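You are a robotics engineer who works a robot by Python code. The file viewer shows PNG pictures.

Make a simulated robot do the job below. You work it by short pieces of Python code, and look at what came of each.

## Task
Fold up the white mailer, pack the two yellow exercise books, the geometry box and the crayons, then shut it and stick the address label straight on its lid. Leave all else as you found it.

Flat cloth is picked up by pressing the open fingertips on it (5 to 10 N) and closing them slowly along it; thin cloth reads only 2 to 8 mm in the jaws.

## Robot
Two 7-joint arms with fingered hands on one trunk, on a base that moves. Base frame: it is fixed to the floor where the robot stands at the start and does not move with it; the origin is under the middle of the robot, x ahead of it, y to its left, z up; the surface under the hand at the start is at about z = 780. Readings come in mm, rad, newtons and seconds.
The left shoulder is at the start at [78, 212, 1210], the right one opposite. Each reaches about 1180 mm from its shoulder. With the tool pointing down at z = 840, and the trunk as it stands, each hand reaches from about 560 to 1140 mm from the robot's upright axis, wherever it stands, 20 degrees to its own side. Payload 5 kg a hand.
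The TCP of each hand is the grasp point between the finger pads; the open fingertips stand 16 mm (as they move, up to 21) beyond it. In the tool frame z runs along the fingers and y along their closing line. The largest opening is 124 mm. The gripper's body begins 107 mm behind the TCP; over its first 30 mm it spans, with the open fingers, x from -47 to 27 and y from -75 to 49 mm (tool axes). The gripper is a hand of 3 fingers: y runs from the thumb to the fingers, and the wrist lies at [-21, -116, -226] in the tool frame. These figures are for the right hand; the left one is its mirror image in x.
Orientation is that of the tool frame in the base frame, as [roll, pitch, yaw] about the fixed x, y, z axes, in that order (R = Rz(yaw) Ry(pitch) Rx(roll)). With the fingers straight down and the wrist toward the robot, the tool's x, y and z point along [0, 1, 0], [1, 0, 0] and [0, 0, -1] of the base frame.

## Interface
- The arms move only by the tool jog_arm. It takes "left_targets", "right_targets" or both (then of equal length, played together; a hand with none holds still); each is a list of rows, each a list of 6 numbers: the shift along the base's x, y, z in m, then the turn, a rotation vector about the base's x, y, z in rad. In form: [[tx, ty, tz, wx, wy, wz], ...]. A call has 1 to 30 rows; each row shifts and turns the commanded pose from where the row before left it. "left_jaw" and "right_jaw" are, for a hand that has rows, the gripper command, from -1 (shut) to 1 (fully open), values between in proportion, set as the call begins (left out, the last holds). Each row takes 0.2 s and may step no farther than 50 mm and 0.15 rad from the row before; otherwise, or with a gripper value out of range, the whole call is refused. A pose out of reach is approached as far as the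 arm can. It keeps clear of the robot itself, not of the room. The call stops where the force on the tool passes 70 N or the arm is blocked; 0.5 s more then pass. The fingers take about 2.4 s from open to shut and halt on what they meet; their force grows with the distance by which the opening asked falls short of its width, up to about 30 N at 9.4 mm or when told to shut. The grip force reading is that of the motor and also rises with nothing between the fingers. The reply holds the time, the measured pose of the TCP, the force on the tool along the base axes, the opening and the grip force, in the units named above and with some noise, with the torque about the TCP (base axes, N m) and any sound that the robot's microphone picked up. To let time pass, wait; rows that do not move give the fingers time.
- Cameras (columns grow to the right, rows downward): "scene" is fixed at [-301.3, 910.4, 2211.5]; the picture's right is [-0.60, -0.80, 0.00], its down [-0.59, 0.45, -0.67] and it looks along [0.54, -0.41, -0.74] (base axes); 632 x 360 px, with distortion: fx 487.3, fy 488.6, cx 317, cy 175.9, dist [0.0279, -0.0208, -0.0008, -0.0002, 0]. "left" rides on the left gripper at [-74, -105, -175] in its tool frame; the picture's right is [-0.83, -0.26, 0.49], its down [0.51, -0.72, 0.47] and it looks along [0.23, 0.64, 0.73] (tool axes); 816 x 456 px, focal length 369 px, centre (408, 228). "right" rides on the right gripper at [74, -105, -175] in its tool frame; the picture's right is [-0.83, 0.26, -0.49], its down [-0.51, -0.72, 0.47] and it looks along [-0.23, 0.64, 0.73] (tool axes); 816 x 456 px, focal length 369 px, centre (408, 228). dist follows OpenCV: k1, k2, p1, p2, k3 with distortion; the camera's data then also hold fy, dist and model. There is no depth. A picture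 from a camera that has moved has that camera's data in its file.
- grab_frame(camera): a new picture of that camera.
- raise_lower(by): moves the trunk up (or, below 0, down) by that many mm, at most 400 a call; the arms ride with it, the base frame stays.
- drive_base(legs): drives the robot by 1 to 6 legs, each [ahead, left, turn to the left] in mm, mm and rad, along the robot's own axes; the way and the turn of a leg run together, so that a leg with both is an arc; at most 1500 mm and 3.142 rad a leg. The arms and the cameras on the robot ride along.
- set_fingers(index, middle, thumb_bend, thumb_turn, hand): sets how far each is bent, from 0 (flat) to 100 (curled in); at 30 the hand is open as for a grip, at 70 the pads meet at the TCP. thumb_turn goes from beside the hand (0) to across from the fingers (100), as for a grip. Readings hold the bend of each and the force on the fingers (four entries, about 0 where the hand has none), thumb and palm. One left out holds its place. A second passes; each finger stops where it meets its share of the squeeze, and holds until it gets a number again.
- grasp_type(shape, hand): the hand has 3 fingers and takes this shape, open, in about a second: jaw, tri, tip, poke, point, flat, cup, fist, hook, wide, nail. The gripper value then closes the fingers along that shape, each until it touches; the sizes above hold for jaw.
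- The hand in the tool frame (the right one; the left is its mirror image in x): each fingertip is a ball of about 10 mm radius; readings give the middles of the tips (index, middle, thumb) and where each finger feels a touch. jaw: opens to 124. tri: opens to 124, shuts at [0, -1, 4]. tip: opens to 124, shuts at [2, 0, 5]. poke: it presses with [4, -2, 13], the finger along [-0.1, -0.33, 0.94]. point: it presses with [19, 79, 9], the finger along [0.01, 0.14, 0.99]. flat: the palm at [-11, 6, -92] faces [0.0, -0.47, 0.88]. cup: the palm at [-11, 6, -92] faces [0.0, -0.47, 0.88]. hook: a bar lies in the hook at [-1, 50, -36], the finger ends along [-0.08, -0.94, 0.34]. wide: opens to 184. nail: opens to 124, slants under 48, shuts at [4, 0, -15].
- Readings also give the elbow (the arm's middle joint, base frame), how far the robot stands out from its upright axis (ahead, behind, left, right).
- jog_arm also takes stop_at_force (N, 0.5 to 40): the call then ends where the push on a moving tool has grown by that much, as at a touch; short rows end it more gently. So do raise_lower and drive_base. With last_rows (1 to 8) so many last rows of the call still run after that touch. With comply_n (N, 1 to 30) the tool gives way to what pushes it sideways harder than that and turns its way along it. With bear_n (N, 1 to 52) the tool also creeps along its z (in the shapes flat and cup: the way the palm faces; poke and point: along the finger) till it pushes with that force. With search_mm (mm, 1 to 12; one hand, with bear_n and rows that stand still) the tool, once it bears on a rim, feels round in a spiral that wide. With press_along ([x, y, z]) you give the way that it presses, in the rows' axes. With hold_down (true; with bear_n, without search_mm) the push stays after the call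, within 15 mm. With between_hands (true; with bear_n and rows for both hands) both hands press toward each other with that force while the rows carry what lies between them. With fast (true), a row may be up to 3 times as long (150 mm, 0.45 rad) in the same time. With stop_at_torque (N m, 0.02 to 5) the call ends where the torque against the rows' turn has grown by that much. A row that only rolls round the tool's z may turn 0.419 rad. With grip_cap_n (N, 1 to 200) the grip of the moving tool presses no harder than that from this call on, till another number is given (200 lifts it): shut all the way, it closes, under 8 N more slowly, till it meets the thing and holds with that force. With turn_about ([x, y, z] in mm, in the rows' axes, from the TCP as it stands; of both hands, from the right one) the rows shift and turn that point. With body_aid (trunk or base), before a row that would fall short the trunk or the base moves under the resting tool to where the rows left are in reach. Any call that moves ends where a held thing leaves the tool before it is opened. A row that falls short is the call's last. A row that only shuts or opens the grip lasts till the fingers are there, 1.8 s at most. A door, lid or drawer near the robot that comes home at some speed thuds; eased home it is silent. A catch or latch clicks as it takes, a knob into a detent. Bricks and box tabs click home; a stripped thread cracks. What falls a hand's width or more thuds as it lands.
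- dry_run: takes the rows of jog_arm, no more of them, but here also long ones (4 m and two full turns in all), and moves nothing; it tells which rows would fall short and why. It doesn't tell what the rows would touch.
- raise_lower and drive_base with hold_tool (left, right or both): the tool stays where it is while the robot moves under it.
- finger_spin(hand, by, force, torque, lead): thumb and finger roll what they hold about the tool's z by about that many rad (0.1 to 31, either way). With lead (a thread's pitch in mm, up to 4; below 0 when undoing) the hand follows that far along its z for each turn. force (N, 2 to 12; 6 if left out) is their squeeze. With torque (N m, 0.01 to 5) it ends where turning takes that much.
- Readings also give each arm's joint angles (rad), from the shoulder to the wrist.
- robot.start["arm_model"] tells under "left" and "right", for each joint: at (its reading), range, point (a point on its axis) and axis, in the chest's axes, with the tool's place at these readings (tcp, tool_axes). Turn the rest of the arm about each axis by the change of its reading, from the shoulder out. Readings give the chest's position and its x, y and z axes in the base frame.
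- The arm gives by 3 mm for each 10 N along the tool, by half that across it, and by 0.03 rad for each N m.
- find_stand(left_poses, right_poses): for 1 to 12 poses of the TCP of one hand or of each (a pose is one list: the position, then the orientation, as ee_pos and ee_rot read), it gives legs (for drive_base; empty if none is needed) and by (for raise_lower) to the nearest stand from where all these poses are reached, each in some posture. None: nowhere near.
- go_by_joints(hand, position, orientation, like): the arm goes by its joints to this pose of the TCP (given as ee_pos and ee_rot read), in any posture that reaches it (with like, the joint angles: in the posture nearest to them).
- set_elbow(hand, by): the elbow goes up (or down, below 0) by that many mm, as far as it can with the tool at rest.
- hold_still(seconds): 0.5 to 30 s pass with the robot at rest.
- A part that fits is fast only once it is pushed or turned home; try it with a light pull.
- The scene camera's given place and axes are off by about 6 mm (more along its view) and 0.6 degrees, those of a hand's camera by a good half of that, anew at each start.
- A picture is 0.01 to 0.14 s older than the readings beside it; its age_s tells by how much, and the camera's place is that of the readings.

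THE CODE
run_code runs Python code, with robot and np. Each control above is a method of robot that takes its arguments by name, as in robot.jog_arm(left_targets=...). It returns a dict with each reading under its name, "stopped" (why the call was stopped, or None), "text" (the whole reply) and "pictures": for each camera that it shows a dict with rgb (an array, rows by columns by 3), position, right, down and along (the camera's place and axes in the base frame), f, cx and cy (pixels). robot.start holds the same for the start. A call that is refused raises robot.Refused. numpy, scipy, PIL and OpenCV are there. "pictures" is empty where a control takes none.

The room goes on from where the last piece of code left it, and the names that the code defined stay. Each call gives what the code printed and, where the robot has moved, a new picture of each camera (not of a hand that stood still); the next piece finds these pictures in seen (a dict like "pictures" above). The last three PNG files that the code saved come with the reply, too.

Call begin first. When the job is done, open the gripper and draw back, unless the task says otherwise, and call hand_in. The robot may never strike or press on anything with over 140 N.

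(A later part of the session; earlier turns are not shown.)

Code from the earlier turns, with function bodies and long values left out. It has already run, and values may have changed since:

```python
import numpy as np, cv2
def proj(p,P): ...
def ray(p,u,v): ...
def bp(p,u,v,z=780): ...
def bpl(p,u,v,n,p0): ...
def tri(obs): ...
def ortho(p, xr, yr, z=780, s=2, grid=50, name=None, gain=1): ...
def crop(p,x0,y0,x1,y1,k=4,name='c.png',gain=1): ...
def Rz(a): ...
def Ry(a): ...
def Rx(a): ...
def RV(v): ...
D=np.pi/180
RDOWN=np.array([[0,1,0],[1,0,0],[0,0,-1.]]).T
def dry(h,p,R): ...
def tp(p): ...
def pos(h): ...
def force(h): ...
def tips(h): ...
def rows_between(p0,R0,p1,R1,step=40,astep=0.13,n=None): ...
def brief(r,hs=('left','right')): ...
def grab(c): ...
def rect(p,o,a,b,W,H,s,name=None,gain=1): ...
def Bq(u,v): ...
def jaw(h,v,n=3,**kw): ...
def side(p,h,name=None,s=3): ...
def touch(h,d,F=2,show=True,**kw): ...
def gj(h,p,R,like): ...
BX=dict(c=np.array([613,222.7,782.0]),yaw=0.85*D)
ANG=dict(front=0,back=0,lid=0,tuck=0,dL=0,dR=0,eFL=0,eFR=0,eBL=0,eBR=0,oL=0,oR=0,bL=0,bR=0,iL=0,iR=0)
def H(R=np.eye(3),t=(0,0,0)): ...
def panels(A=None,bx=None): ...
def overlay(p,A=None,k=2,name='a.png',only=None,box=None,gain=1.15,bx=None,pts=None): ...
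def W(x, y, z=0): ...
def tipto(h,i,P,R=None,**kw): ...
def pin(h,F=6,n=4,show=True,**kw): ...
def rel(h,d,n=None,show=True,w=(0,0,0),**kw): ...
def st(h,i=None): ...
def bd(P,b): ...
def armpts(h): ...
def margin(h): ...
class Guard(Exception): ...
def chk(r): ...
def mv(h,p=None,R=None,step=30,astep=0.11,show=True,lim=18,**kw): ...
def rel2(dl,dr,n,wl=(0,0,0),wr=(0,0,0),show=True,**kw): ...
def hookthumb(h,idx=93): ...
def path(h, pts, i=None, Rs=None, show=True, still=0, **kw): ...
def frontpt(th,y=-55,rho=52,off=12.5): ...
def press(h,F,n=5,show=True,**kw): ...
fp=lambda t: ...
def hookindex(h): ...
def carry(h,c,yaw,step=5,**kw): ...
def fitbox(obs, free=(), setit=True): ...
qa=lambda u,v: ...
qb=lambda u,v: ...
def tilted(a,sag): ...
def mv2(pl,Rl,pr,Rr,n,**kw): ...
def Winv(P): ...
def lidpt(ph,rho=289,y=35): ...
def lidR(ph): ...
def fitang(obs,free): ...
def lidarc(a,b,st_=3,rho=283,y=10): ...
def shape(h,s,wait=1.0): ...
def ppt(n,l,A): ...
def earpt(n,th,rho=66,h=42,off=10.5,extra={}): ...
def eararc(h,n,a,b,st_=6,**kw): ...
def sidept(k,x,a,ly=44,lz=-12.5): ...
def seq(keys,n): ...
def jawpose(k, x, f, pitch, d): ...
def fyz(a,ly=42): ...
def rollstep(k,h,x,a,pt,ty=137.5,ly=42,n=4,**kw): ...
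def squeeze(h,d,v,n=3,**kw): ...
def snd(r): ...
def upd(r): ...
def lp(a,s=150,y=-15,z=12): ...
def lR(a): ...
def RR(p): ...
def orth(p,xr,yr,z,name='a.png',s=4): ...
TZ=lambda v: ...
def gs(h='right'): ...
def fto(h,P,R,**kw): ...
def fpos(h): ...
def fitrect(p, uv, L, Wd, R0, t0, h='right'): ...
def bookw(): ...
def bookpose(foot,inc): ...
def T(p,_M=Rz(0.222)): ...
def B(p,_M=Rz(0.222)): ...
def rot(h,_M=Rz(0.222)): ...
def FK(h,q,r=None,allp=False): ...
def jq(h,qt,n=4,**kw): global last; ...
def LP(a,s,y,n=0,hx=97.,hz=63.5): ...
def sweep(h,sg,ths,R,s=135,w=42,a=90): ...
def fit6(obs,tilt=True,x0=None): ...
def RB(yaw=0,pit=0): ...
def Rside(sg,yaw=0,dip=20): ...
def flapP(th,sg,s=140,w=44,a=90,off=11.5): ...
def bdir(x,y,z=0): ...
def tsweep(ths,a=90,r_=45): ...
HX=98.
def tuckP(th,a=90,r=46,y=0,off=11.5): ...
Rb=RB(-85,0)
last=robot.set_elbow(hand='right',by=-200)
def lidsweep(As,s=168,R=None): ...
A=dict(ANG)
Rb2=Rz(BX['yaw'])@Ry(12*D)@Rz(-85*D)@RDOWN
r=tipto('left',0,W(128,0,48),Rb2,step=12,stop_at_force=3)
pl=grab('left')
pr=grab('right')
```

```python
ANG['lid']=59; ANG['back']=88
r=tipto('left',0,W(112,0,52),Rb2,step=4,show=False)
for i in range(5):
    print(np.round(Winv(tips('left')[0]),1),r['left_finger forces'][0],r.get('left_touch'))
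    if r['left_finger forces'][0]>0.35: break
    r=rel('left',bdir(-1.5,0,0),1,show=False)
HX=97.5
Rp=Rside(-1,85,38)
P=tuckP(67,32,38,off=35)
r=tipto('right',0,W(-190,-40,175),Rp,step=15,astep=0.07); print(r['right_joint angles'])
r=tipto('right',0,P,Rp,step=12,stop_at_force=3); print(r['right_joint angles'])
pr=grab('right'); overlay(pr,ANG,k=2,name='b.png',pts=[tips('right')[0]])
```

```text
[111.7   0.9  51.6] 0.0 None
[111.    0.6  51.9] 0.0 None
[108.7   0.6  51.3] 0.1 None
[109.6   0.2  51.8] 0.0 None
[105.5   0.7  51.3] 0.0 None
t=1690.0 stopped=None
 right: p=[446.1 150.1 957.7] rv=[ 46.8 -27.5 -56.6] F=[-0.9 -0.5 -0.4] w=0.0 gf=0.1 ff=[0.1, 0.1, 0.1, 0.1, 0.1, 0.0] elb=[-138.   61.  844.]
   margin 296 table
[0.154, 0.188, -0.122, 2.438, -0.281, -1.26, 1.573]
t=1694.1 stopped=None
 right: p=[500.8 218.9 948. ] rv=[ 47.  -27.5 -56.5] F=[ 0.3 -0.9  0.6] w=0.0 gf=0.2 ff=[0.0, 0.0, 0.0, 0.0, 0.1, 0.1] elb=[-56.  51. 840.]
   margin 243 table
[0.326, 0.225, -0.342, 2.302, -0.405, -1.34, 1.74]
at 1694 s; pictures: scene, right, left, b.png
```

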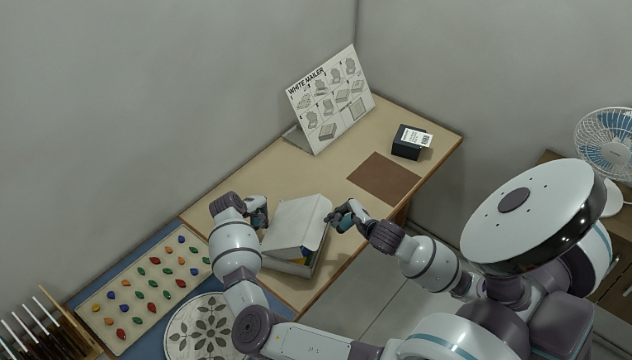

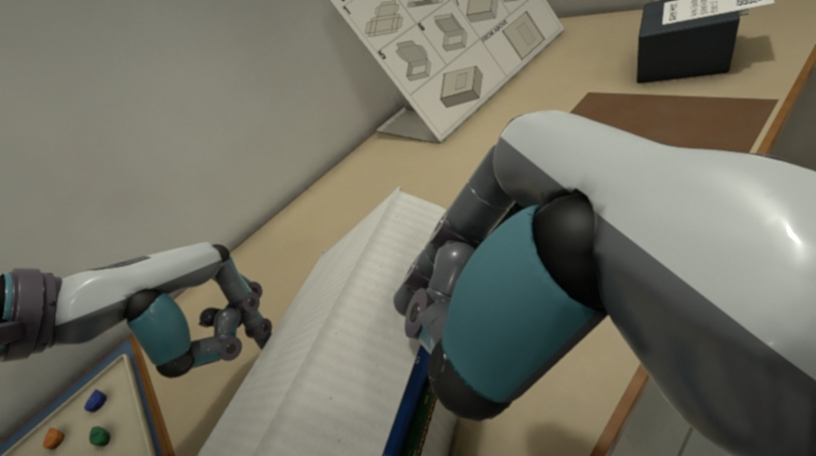

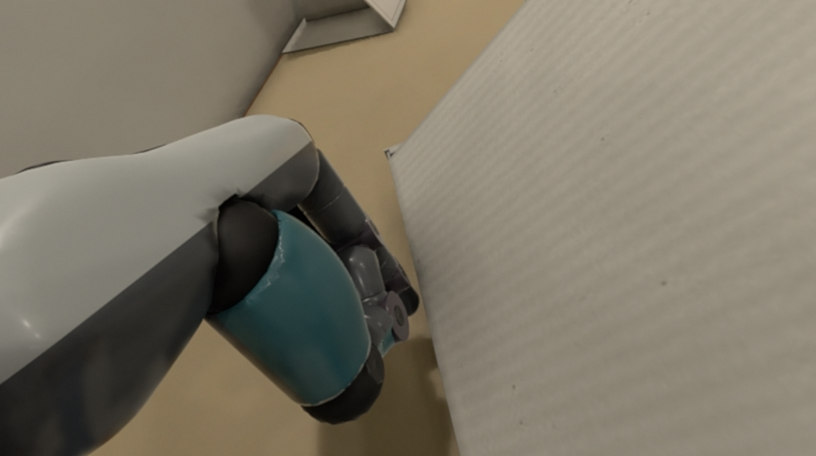

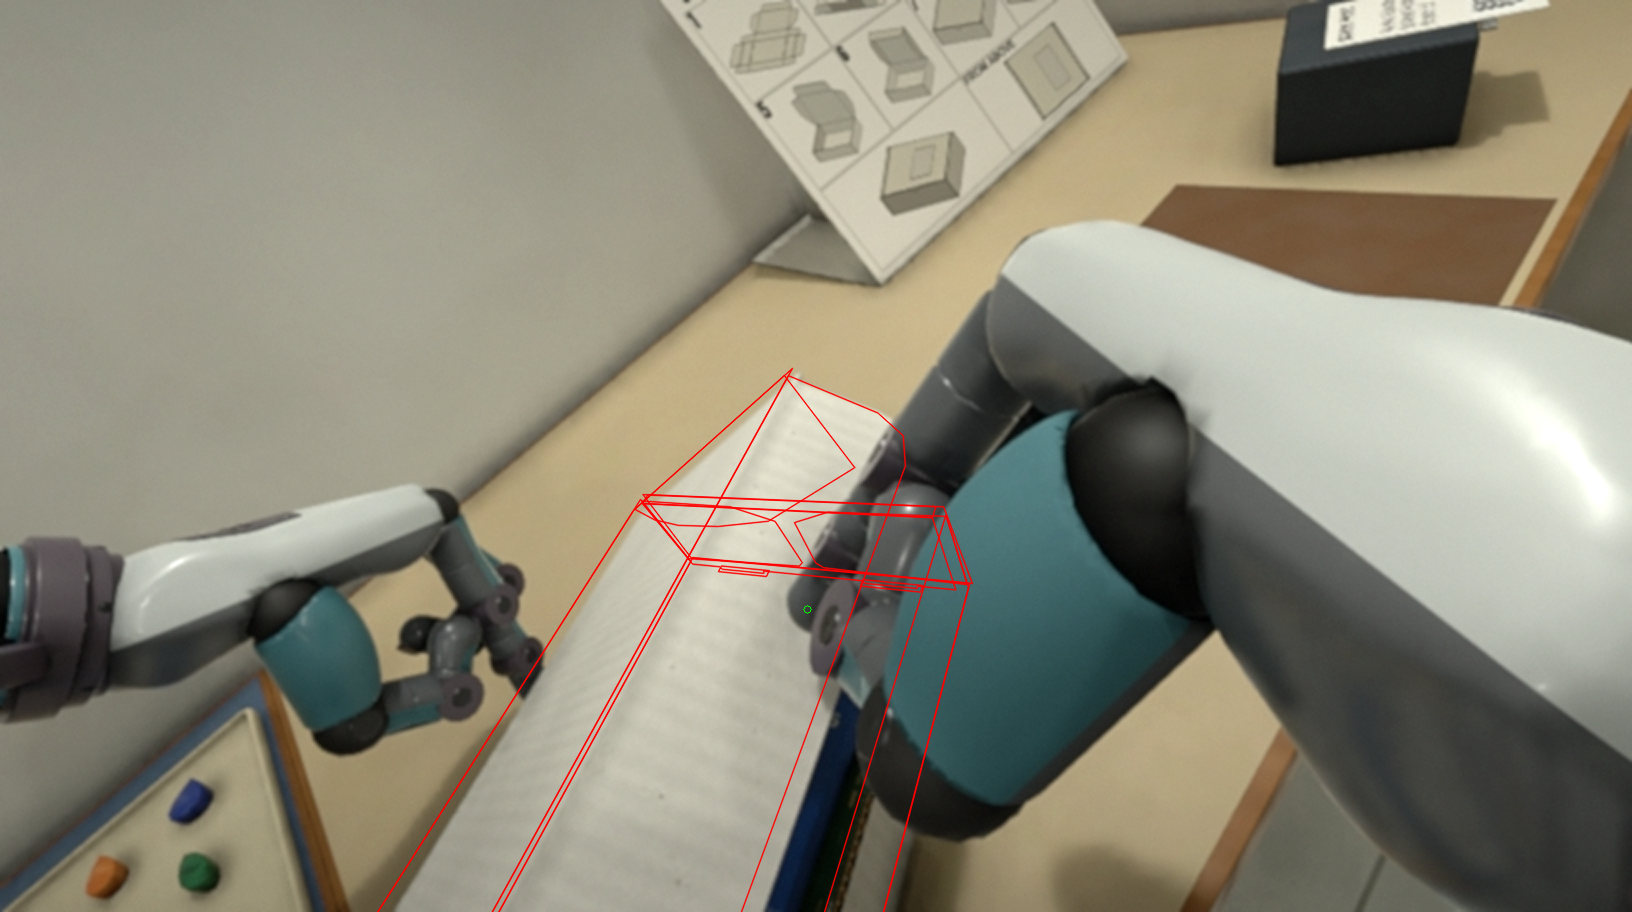

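```python
for i in range(6):
    last=robot.hold_still(seconds=0.5); upd(last)
    print(np.round(Winv(tips('left')[0]),1),last['left_finger forces'][0],last.get('left_touch'),last['left_mean force'])
    if last['left_finger forces'][0]>0.3: break
    r=rel('left',bdir(-1.5,0,0),1,show=False)
pl=grab('left'); overlay(pl,ANG,k=2,name='a.png',pts=[tips('left')[0]])
```

```text
[103.9   0.5  52.6] 0.0 None [-0.12, 0.13, 0.37]
[103.6   0.9  53.7] 0.0 None [0.23, -0.31, 0.4]
[102.1   0.4  52. ] 0.4 [[-12.8, 1.1, 5.8], None, None] [0.14, 0.21, 0.04]
at 1697 s; pictures: scene, a.png
```

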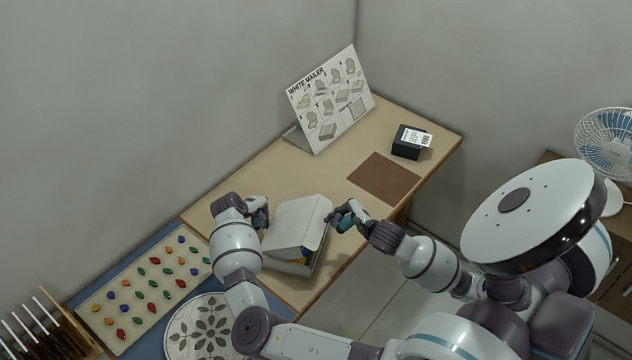

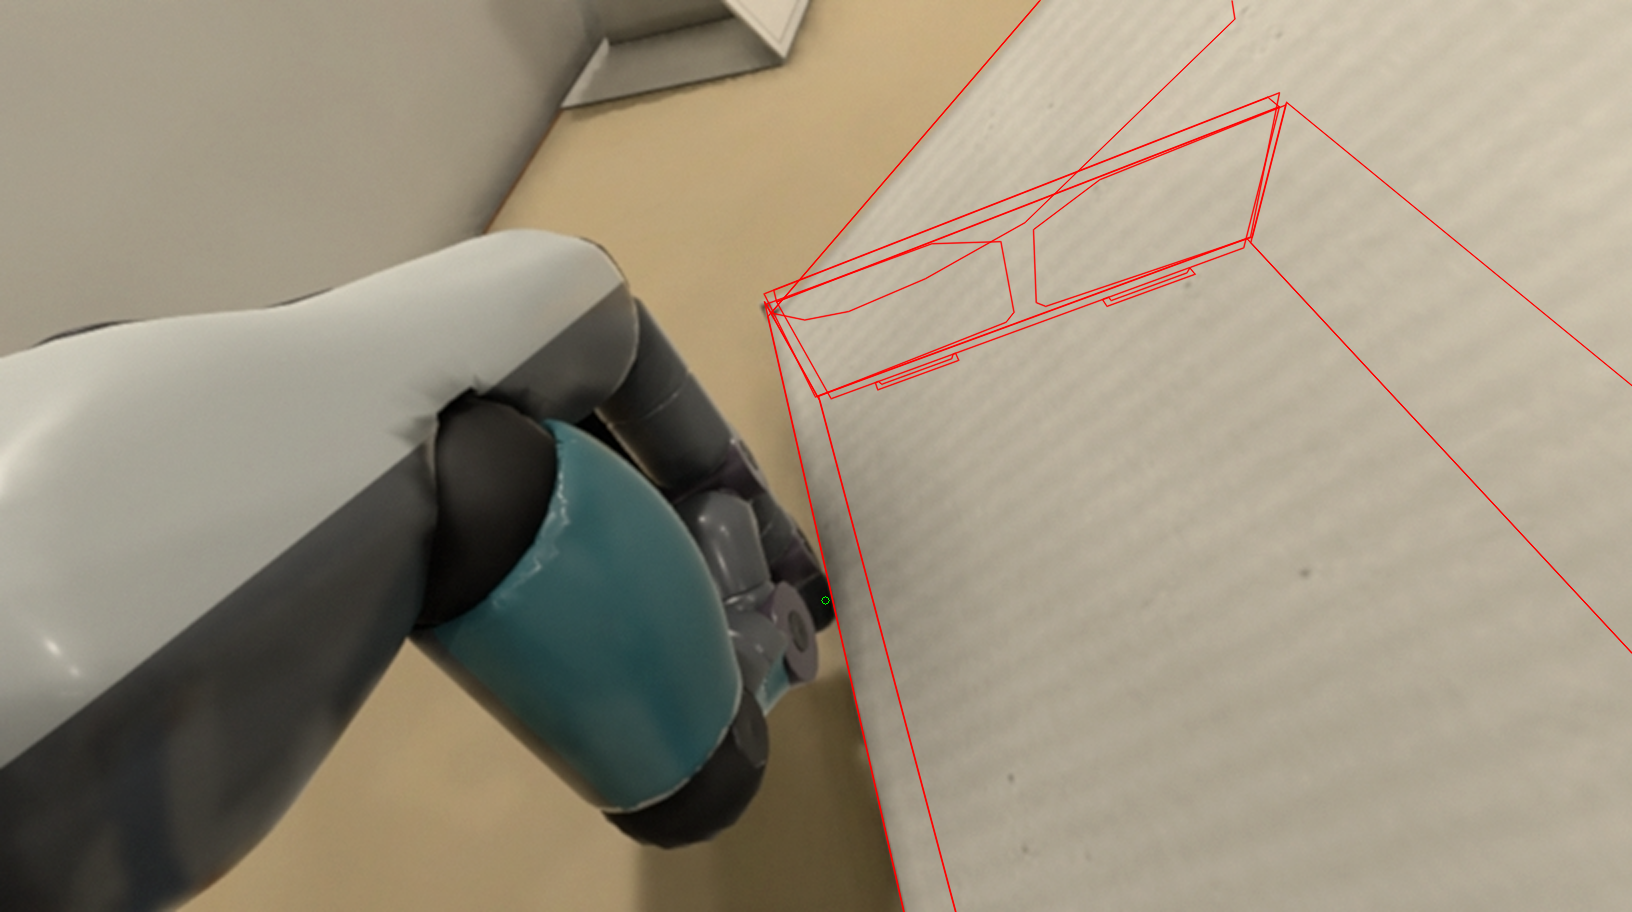

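```python
BX['c']=BX['c']+bdir(-3.5,0,0)
def rsweep(L,off=10.8):
    global HX
    for th,a,rr in L:
        HX=float(np.clip(Winv(tips('left')[0])[0]-9.5,95,103))
        r=tipto('right',0,tuckP(th,a,rr,off=off),Rp,step=4,show=False)
        print(th,a,'HX',round(HX,1),np.round(Winv(tips('right')[0]),1),'F',np.round(Rz(-BX['yaw'])@force('right'),1),'ff',r['right_finger forces'][0],r.get('right_touch'),'| back',np.round(Rz(-BX['yaw'])@force('left'),1),r['left_finger forces'][0],r['stopped'])
        if r['stopped']: break
    return r
r=rsweep([(62,31,41),(72,31,40),(82,30,38),(92,29,36.5),(101,28,35)])
pr=grab('right'); pl=grab('left'); A=dict(ANG); A['lid']=63; A['tuck']=100; A['back']=89
overlay(pr,A,k=2,name='b.png',pts=[tips('right')[0]]); ps=grab('scene'); overlay(ps,A,k=6,name='a.png',box=(240,170,380,300))
```

```text
62 31 HX 96.1 [-103.9   -0.5  149.9] F [-1.1 -0.6  0.1] ff 0.8 [[-3.2, 3.5, 12.8], None, None] | back [ 0.7 -0.3 -0.3] 0.5 None
72 31 HX 95.3 [-1.027e+02  1.000e-01  1.425e+02] F [-0.5  0.3  1.1] ff 1.3 [[-3.0, 3.3, 12.9], None, None] | back [ 0.1 -0.3  0.1] 0.6 None
82 30 HX 96.3 [-98.7   0.3 131.9] F [-2.7 -1.1  1. ] ff 2.8 [[8.8, 4.4, 15.2], None, None] | back [ 0.6  0.2 -0.6] 0.9 None
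92 29 HX 96.1 [-9.350e+01 -1.000e-01  1.264e+02] F [-3.1 -1.8  2.1] ff 3.5 [[9.2, 2.0, 14.4], None, None] | back [ 1.3 -0.4  0.4] 2.3 None
101 28 HX 96.5 [-92.6   8.6 123.5] F [-4.1 -0.1  2. ] ff 5.0 [[9.5, -7.6, 11.6], None, None] | back [ 4.  -0.3 -0.8] 3.1 None
at 1702 s; pictures: scene, right, b.png, a.png
```

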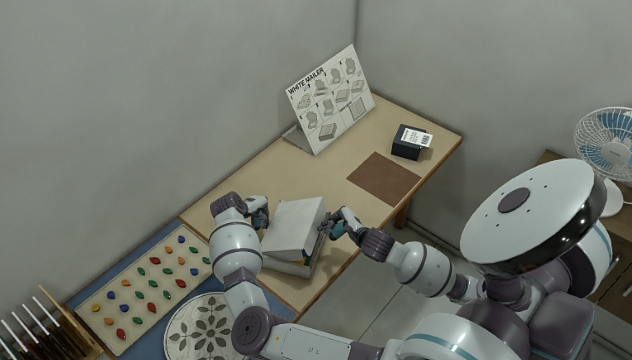

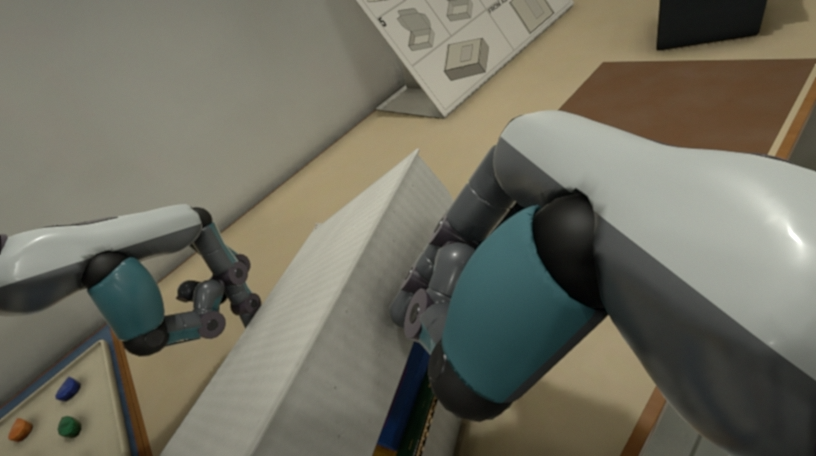

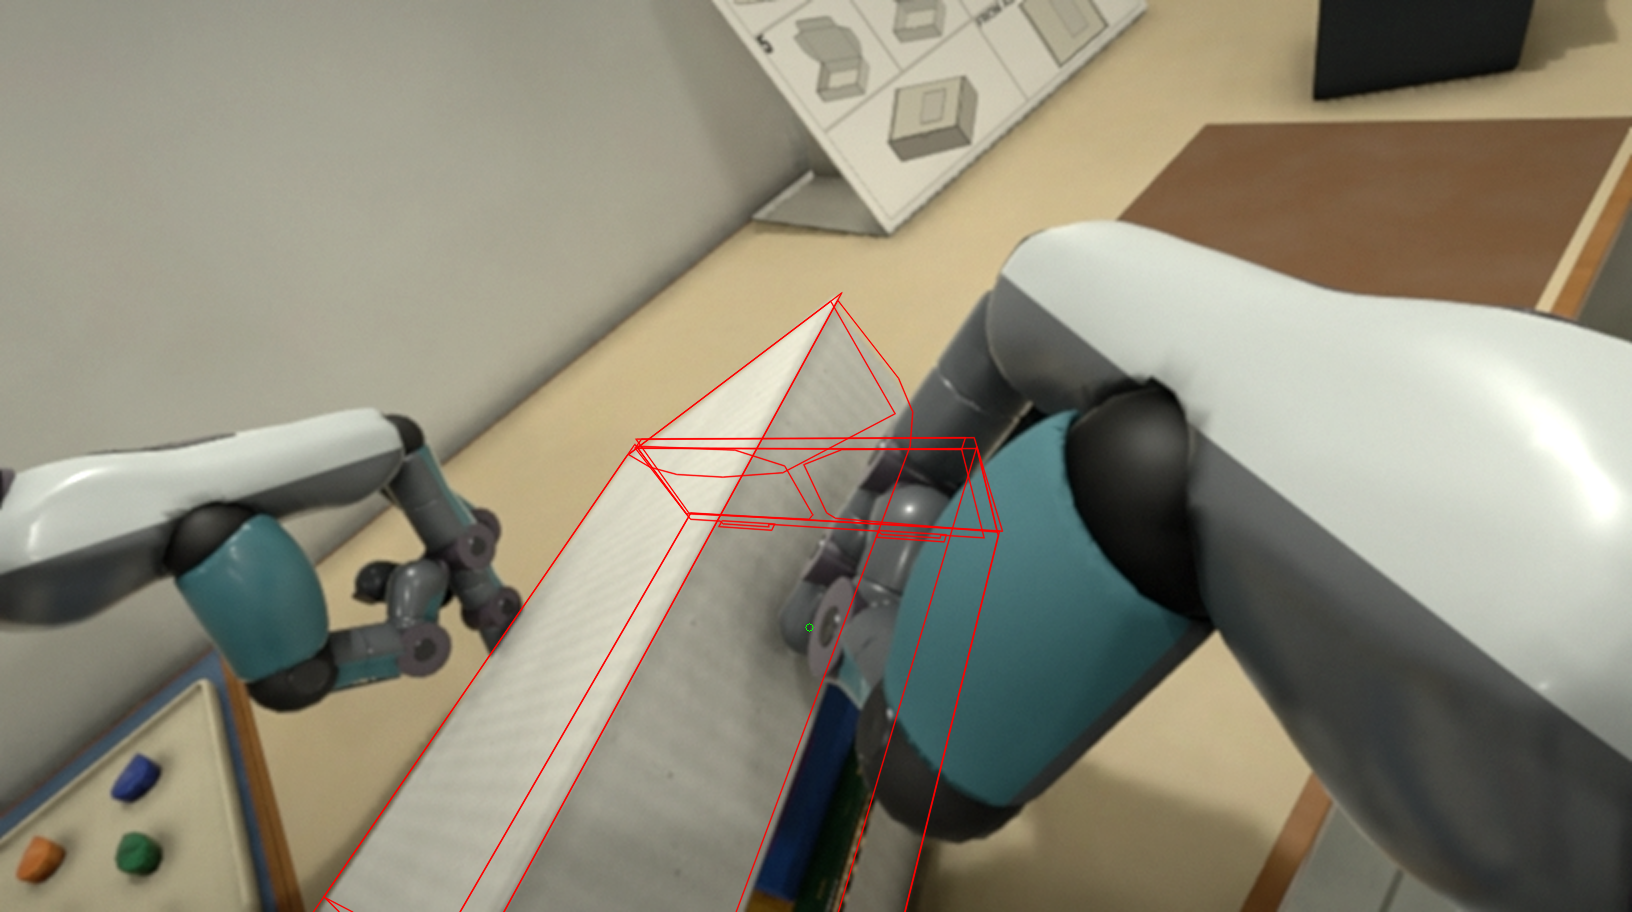

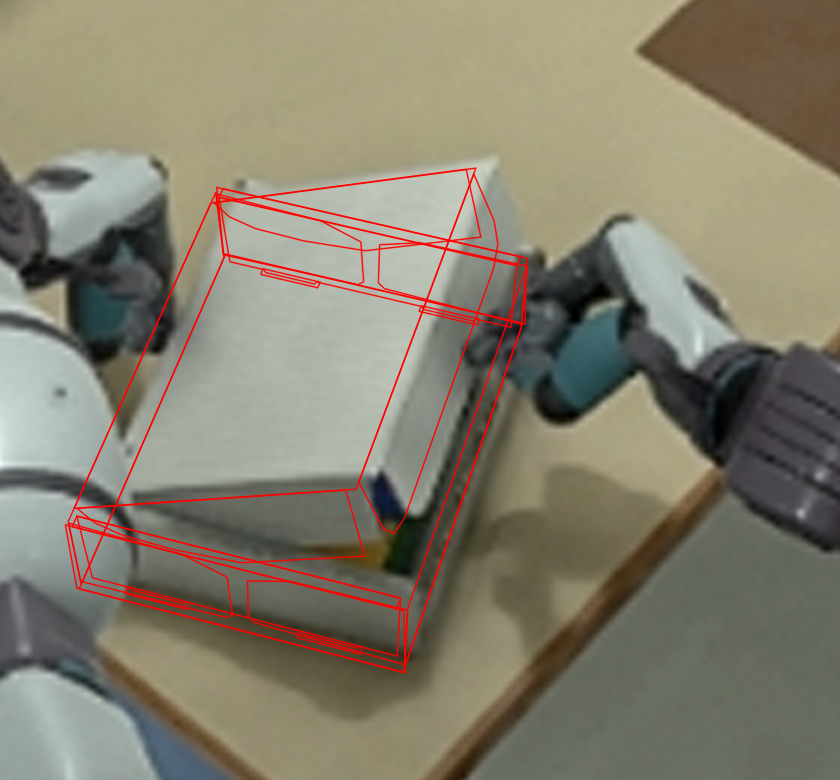

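```python
Rp=Rside(-1,95,36)
def rsweep(L,off=10.3,y=4):
    global HX
    for th,a,rr in L:
        HX=float(np.clip(Winv(tips('left')[0])[0]-9.5,95,103))
        r=tipto('right',0,tuckP(th,a,rr,y=y,off=off),Rp,step=4,astep=0.04,show=False)
        t=Winv(tips('right')[0])
        print(th,a,'HX',round(HX,1),np.round(t,1),'rad',round(np.hypot(t[0]-HX,t[2]-63.5),1),'F',np.round(Rz(-BX['yaw'])@force('right'),1),'ff',r['right_finger forces'][0],r['right_fingertips'][0],'| back',np.round(Rz(-BX['yaw'])@force('left'),1),r['left_finger forces'][0],r['stopped'])
        if r['stopped']: break
    return r
r=rsweep([(96,28,36),(101,26,35),(101,23,35),(101,21,35)]); print(r['right_joint angles'])
pr=grab('right'); A['lid']=70; A['tuck']=100
overlay(pr,A,k=2,name='b.png',pts=[tips('right')[0]]); ps=grab('scene'); crop(ps,240,170,380,300,k=7,name='a.png')
```

```text
96 28 HX 96.6 [-89.5   5.1 122.5] rad 195.2 F [-4.1  2.4  2.4] ff 4.7 [6.7, -8.6, 0.0] | back [ 4.2 -2.  -2.1] 4.1 None
101 26 HX 95.8 [-89.2  -1.  113.4] rad 191.6 F [-4.   1.1  1.5] ff 4.4 [6.4, -6.5, 0.4] | back [ 3.5  0.2 -0.5] 3.5 None
101 23 HX 95.0 [-93.8   4.4 103.1] rad 192.9 F [-2.5  0.2  0.1] ff 2.4 [6.1, -7.2, -0.2] | back [2.9 0.5 0.9] 2.6 None
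101 21 HX 95.7 [-97.3   6.   98. ] rad 196.1 F [-2.  -0.2  0.3] ff 2.6 [5.9, -8.0, -0.2] | back [2.3 1.4 0.4] 2.3 None
[0.321, 0.234, -0.461, 2.126, -0.644, -1.306, 2.065]
at 1707 s; pictures: scene, right, b.png, a.png
```

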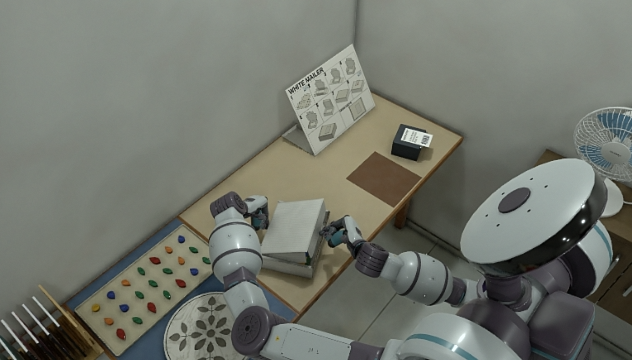

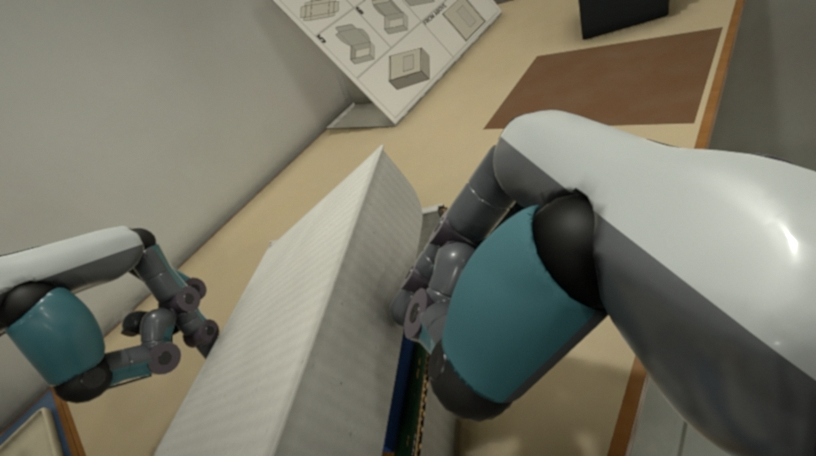

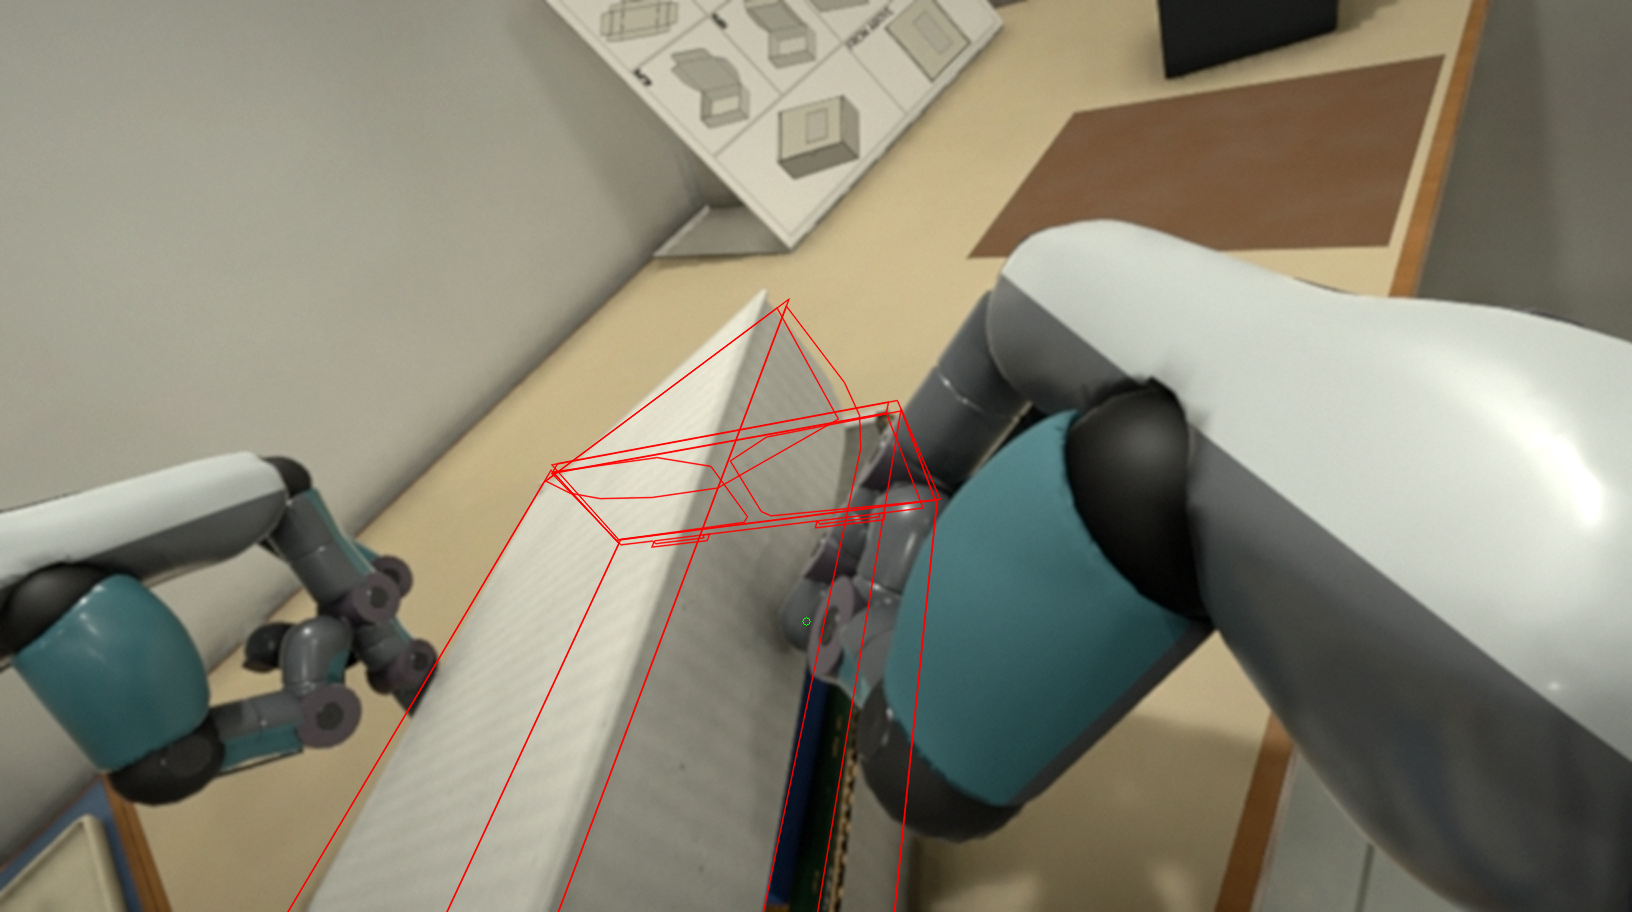

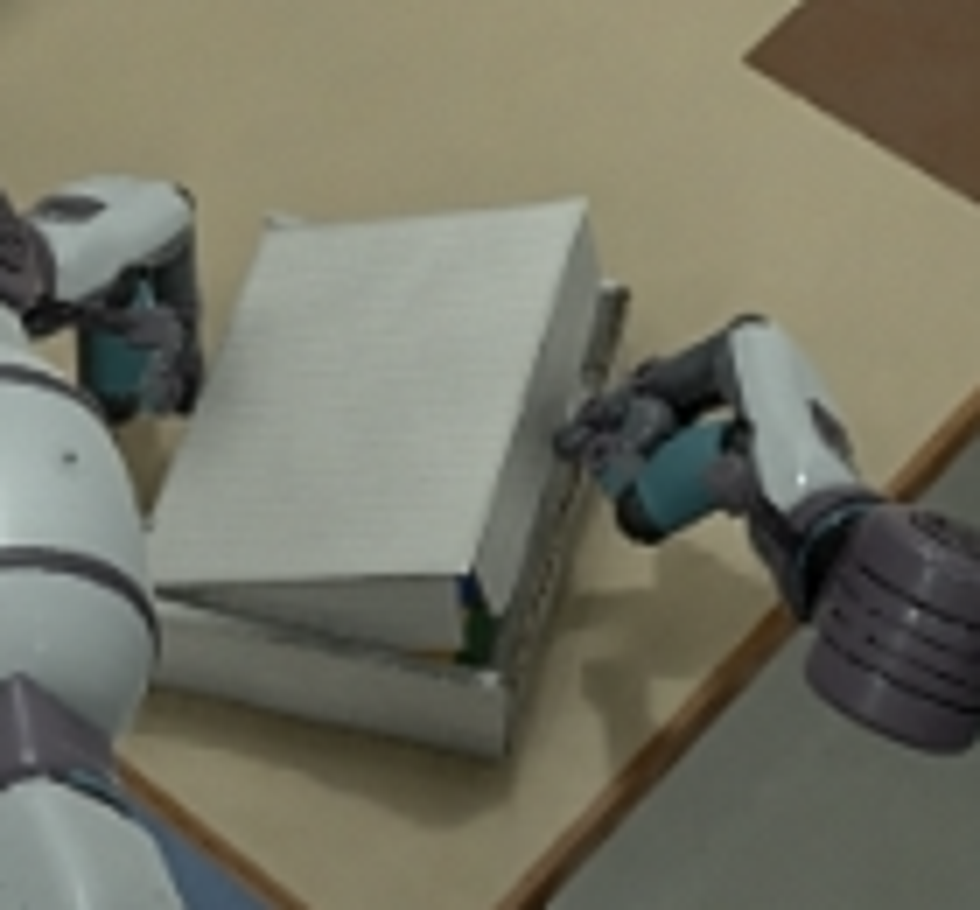

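```python
r=rsweep([(105,21,35),(105,19,35),(105,17,35),(105,15,35)],y=2)
pr=grab('right'); A['lid']=74; A['tuck']=103
overlay(pr,A,k=2,name='b.png',pts=[tips('right')[0]]); ps=grab('scene'); crop(ps,240,170,380,300,k=7,name='a.png')
```

```text
105 21 HX 95.0 [-90.3   4.6  97.8] rad 188.5 F [-1.6  1.   1.1] ff 2.6 [7.4, -10.2, -0.8] | back [ 1.7  0.3 -0.8] 2.2 None
105 19 HX 95.4 [-93.2  -1.9  88.9] rad 190.2 F [-3.3 -0.2  1. ] ff 2.8 [6.0, -8.2, 0.0] | back [ 0.9 -1.5 -0.9] 1.8 None
105 17 HX 95.4 [-94.1   2.4  84.8] rad 190.7 F [-2.2 -0.6  0.2] ff 2.2 [6.0, -8.2, 0.0] | back [ 2.1 -1.  -1.4] 2.5 None
105 15 HX 95.0 [-97.2   3.3  76.1] rad 192.6 F [-1.9 -1.1  1.5] ff 1.8 [5.7, -9.2, -0.5] | back [ 2.9 -0.   0.1] 2.3 None
at 1712 s; pictures: scene, right, b.png, a.png
```

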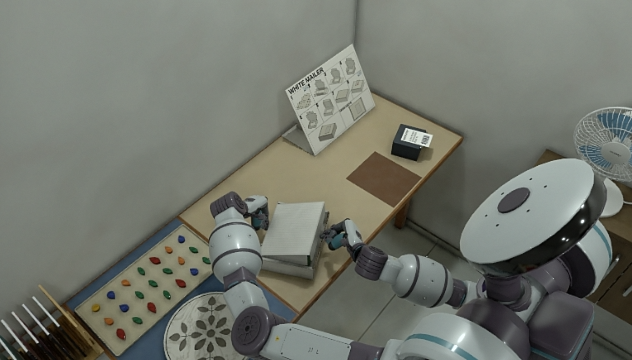

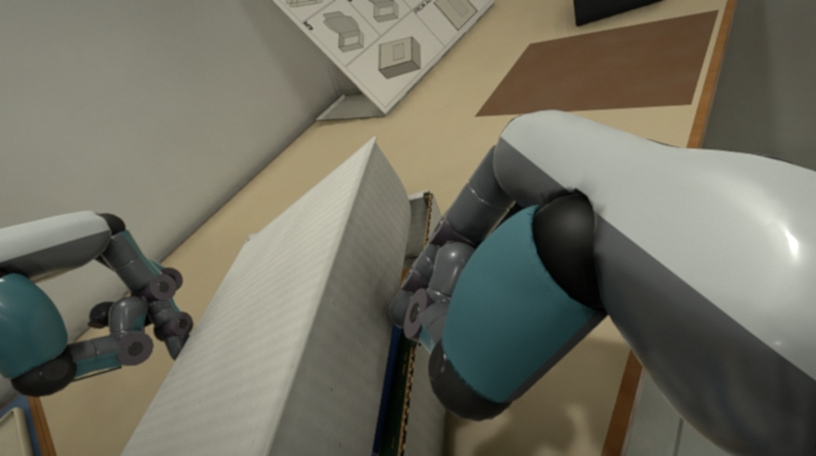

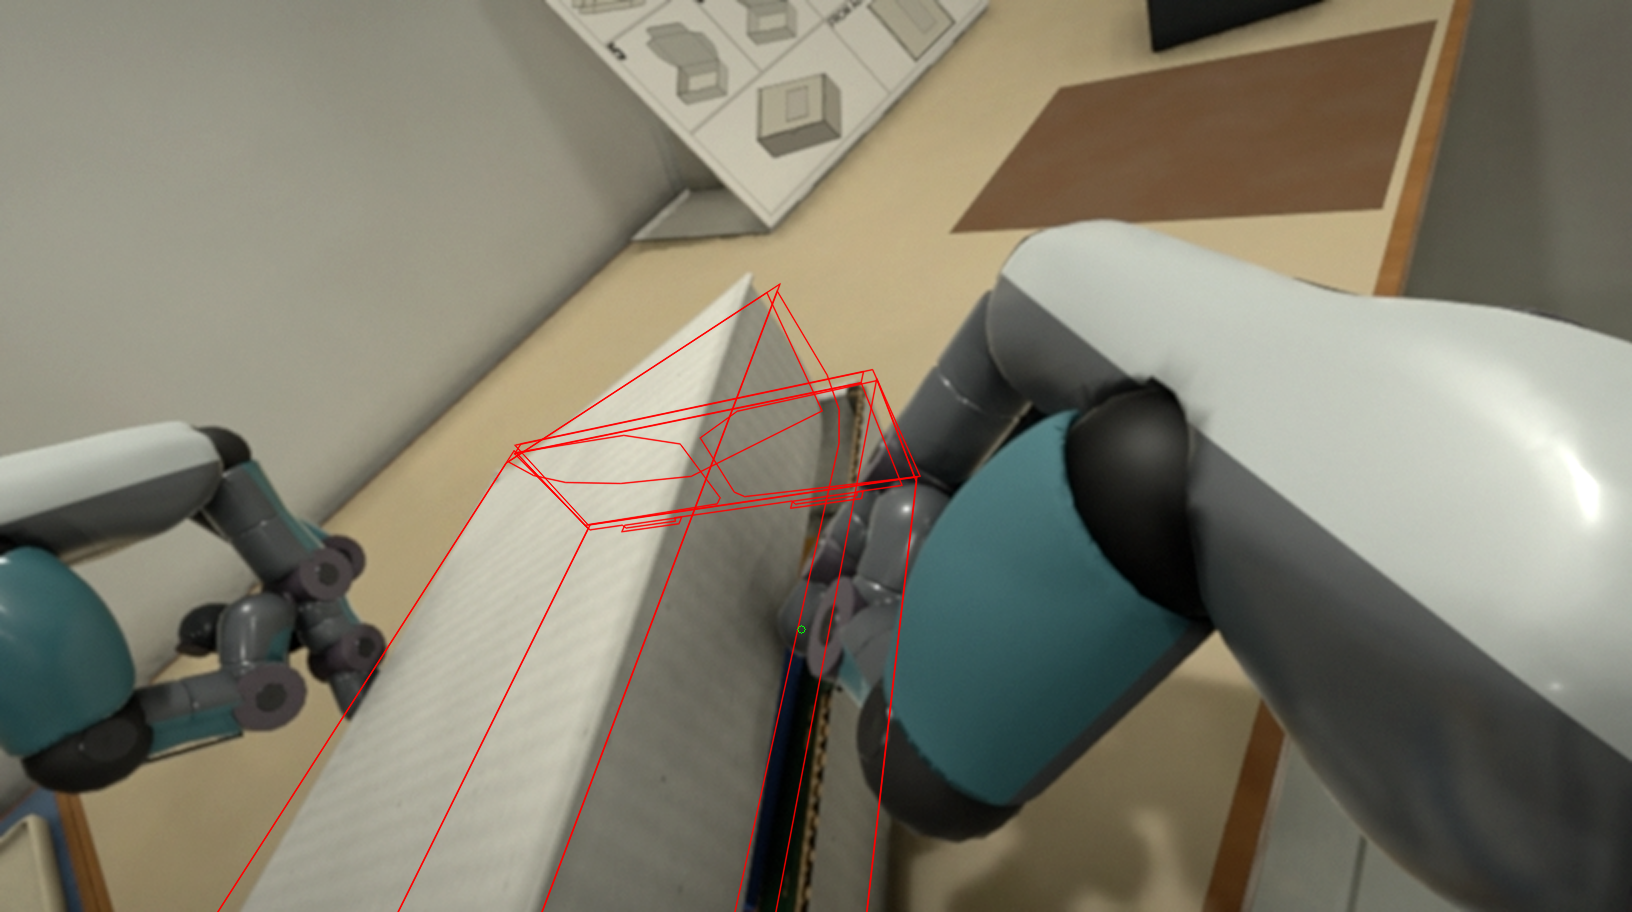

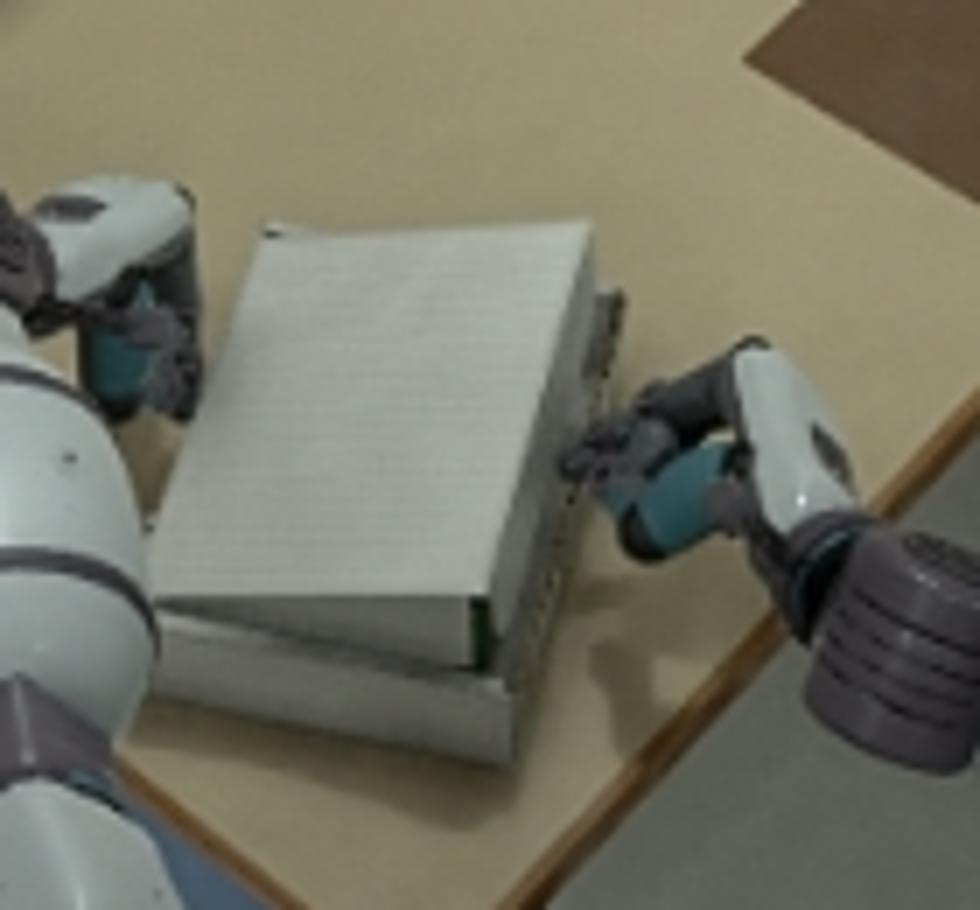

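```python
r=rel('right',bdir(-10,0,25),4,show=False)
r=rel('right',bdir(-40,0,35),5,show=False)
r=mv('right',W(-150,-10,215),RB(0,-15),step=15,astep=0.09); print(r['right_joint angles'])
shape('right','jaw')
r=jaw('right',-0.3,6,grip_cap_n=25); gs('right')
pr=grab('right'); pl=grab('left'); A=dict(ANG); A['lid']=59; A['tuck']=74
overlay(pr,A,k=2,name='b.png'); overlay(pl,A,k=2,name='a.png')
```

```text
t=1719.9 stopped=None
 right: p=[475.3 193.7 997.5] rv=[  2.7 -15.1  23.9] F=[ 0.3  0.3 -1. ] w=0.0 gf=0.1 ff=[0.0, 0.0, 0.0, 0.0, 0.0, 0.1] elb=[  80. -247. 1093.]
  ! left_touch: [[-14.7, -8.7, 0.4], -, -]
   margin 98 fan
[0.895, 1.023, -0.737, 2.323, 0.6, -1.068, 0.696]
jaw [[7.6, 71.1, 4.4], [-15.2, 71.2, 5.3], [-0.5, -72.1, 1.2]] [30.0, 30.0, 14.0, 98.0] 119.5
w=43.3 gf=0.0 F=[-0.2  0.9  0.4] ff=[0.0, 0.0, 0.0, 0.1, 0.0, 0.0] tips=[[9.0, 30.4, 5.1], [-14.6, 31.4, 5.4], [0.2, -32.9, 3.6]] touch=None z=[1000.4 1000.5  985.5]
at 1726 s; pictures: scene, right, b.png, a.png
```

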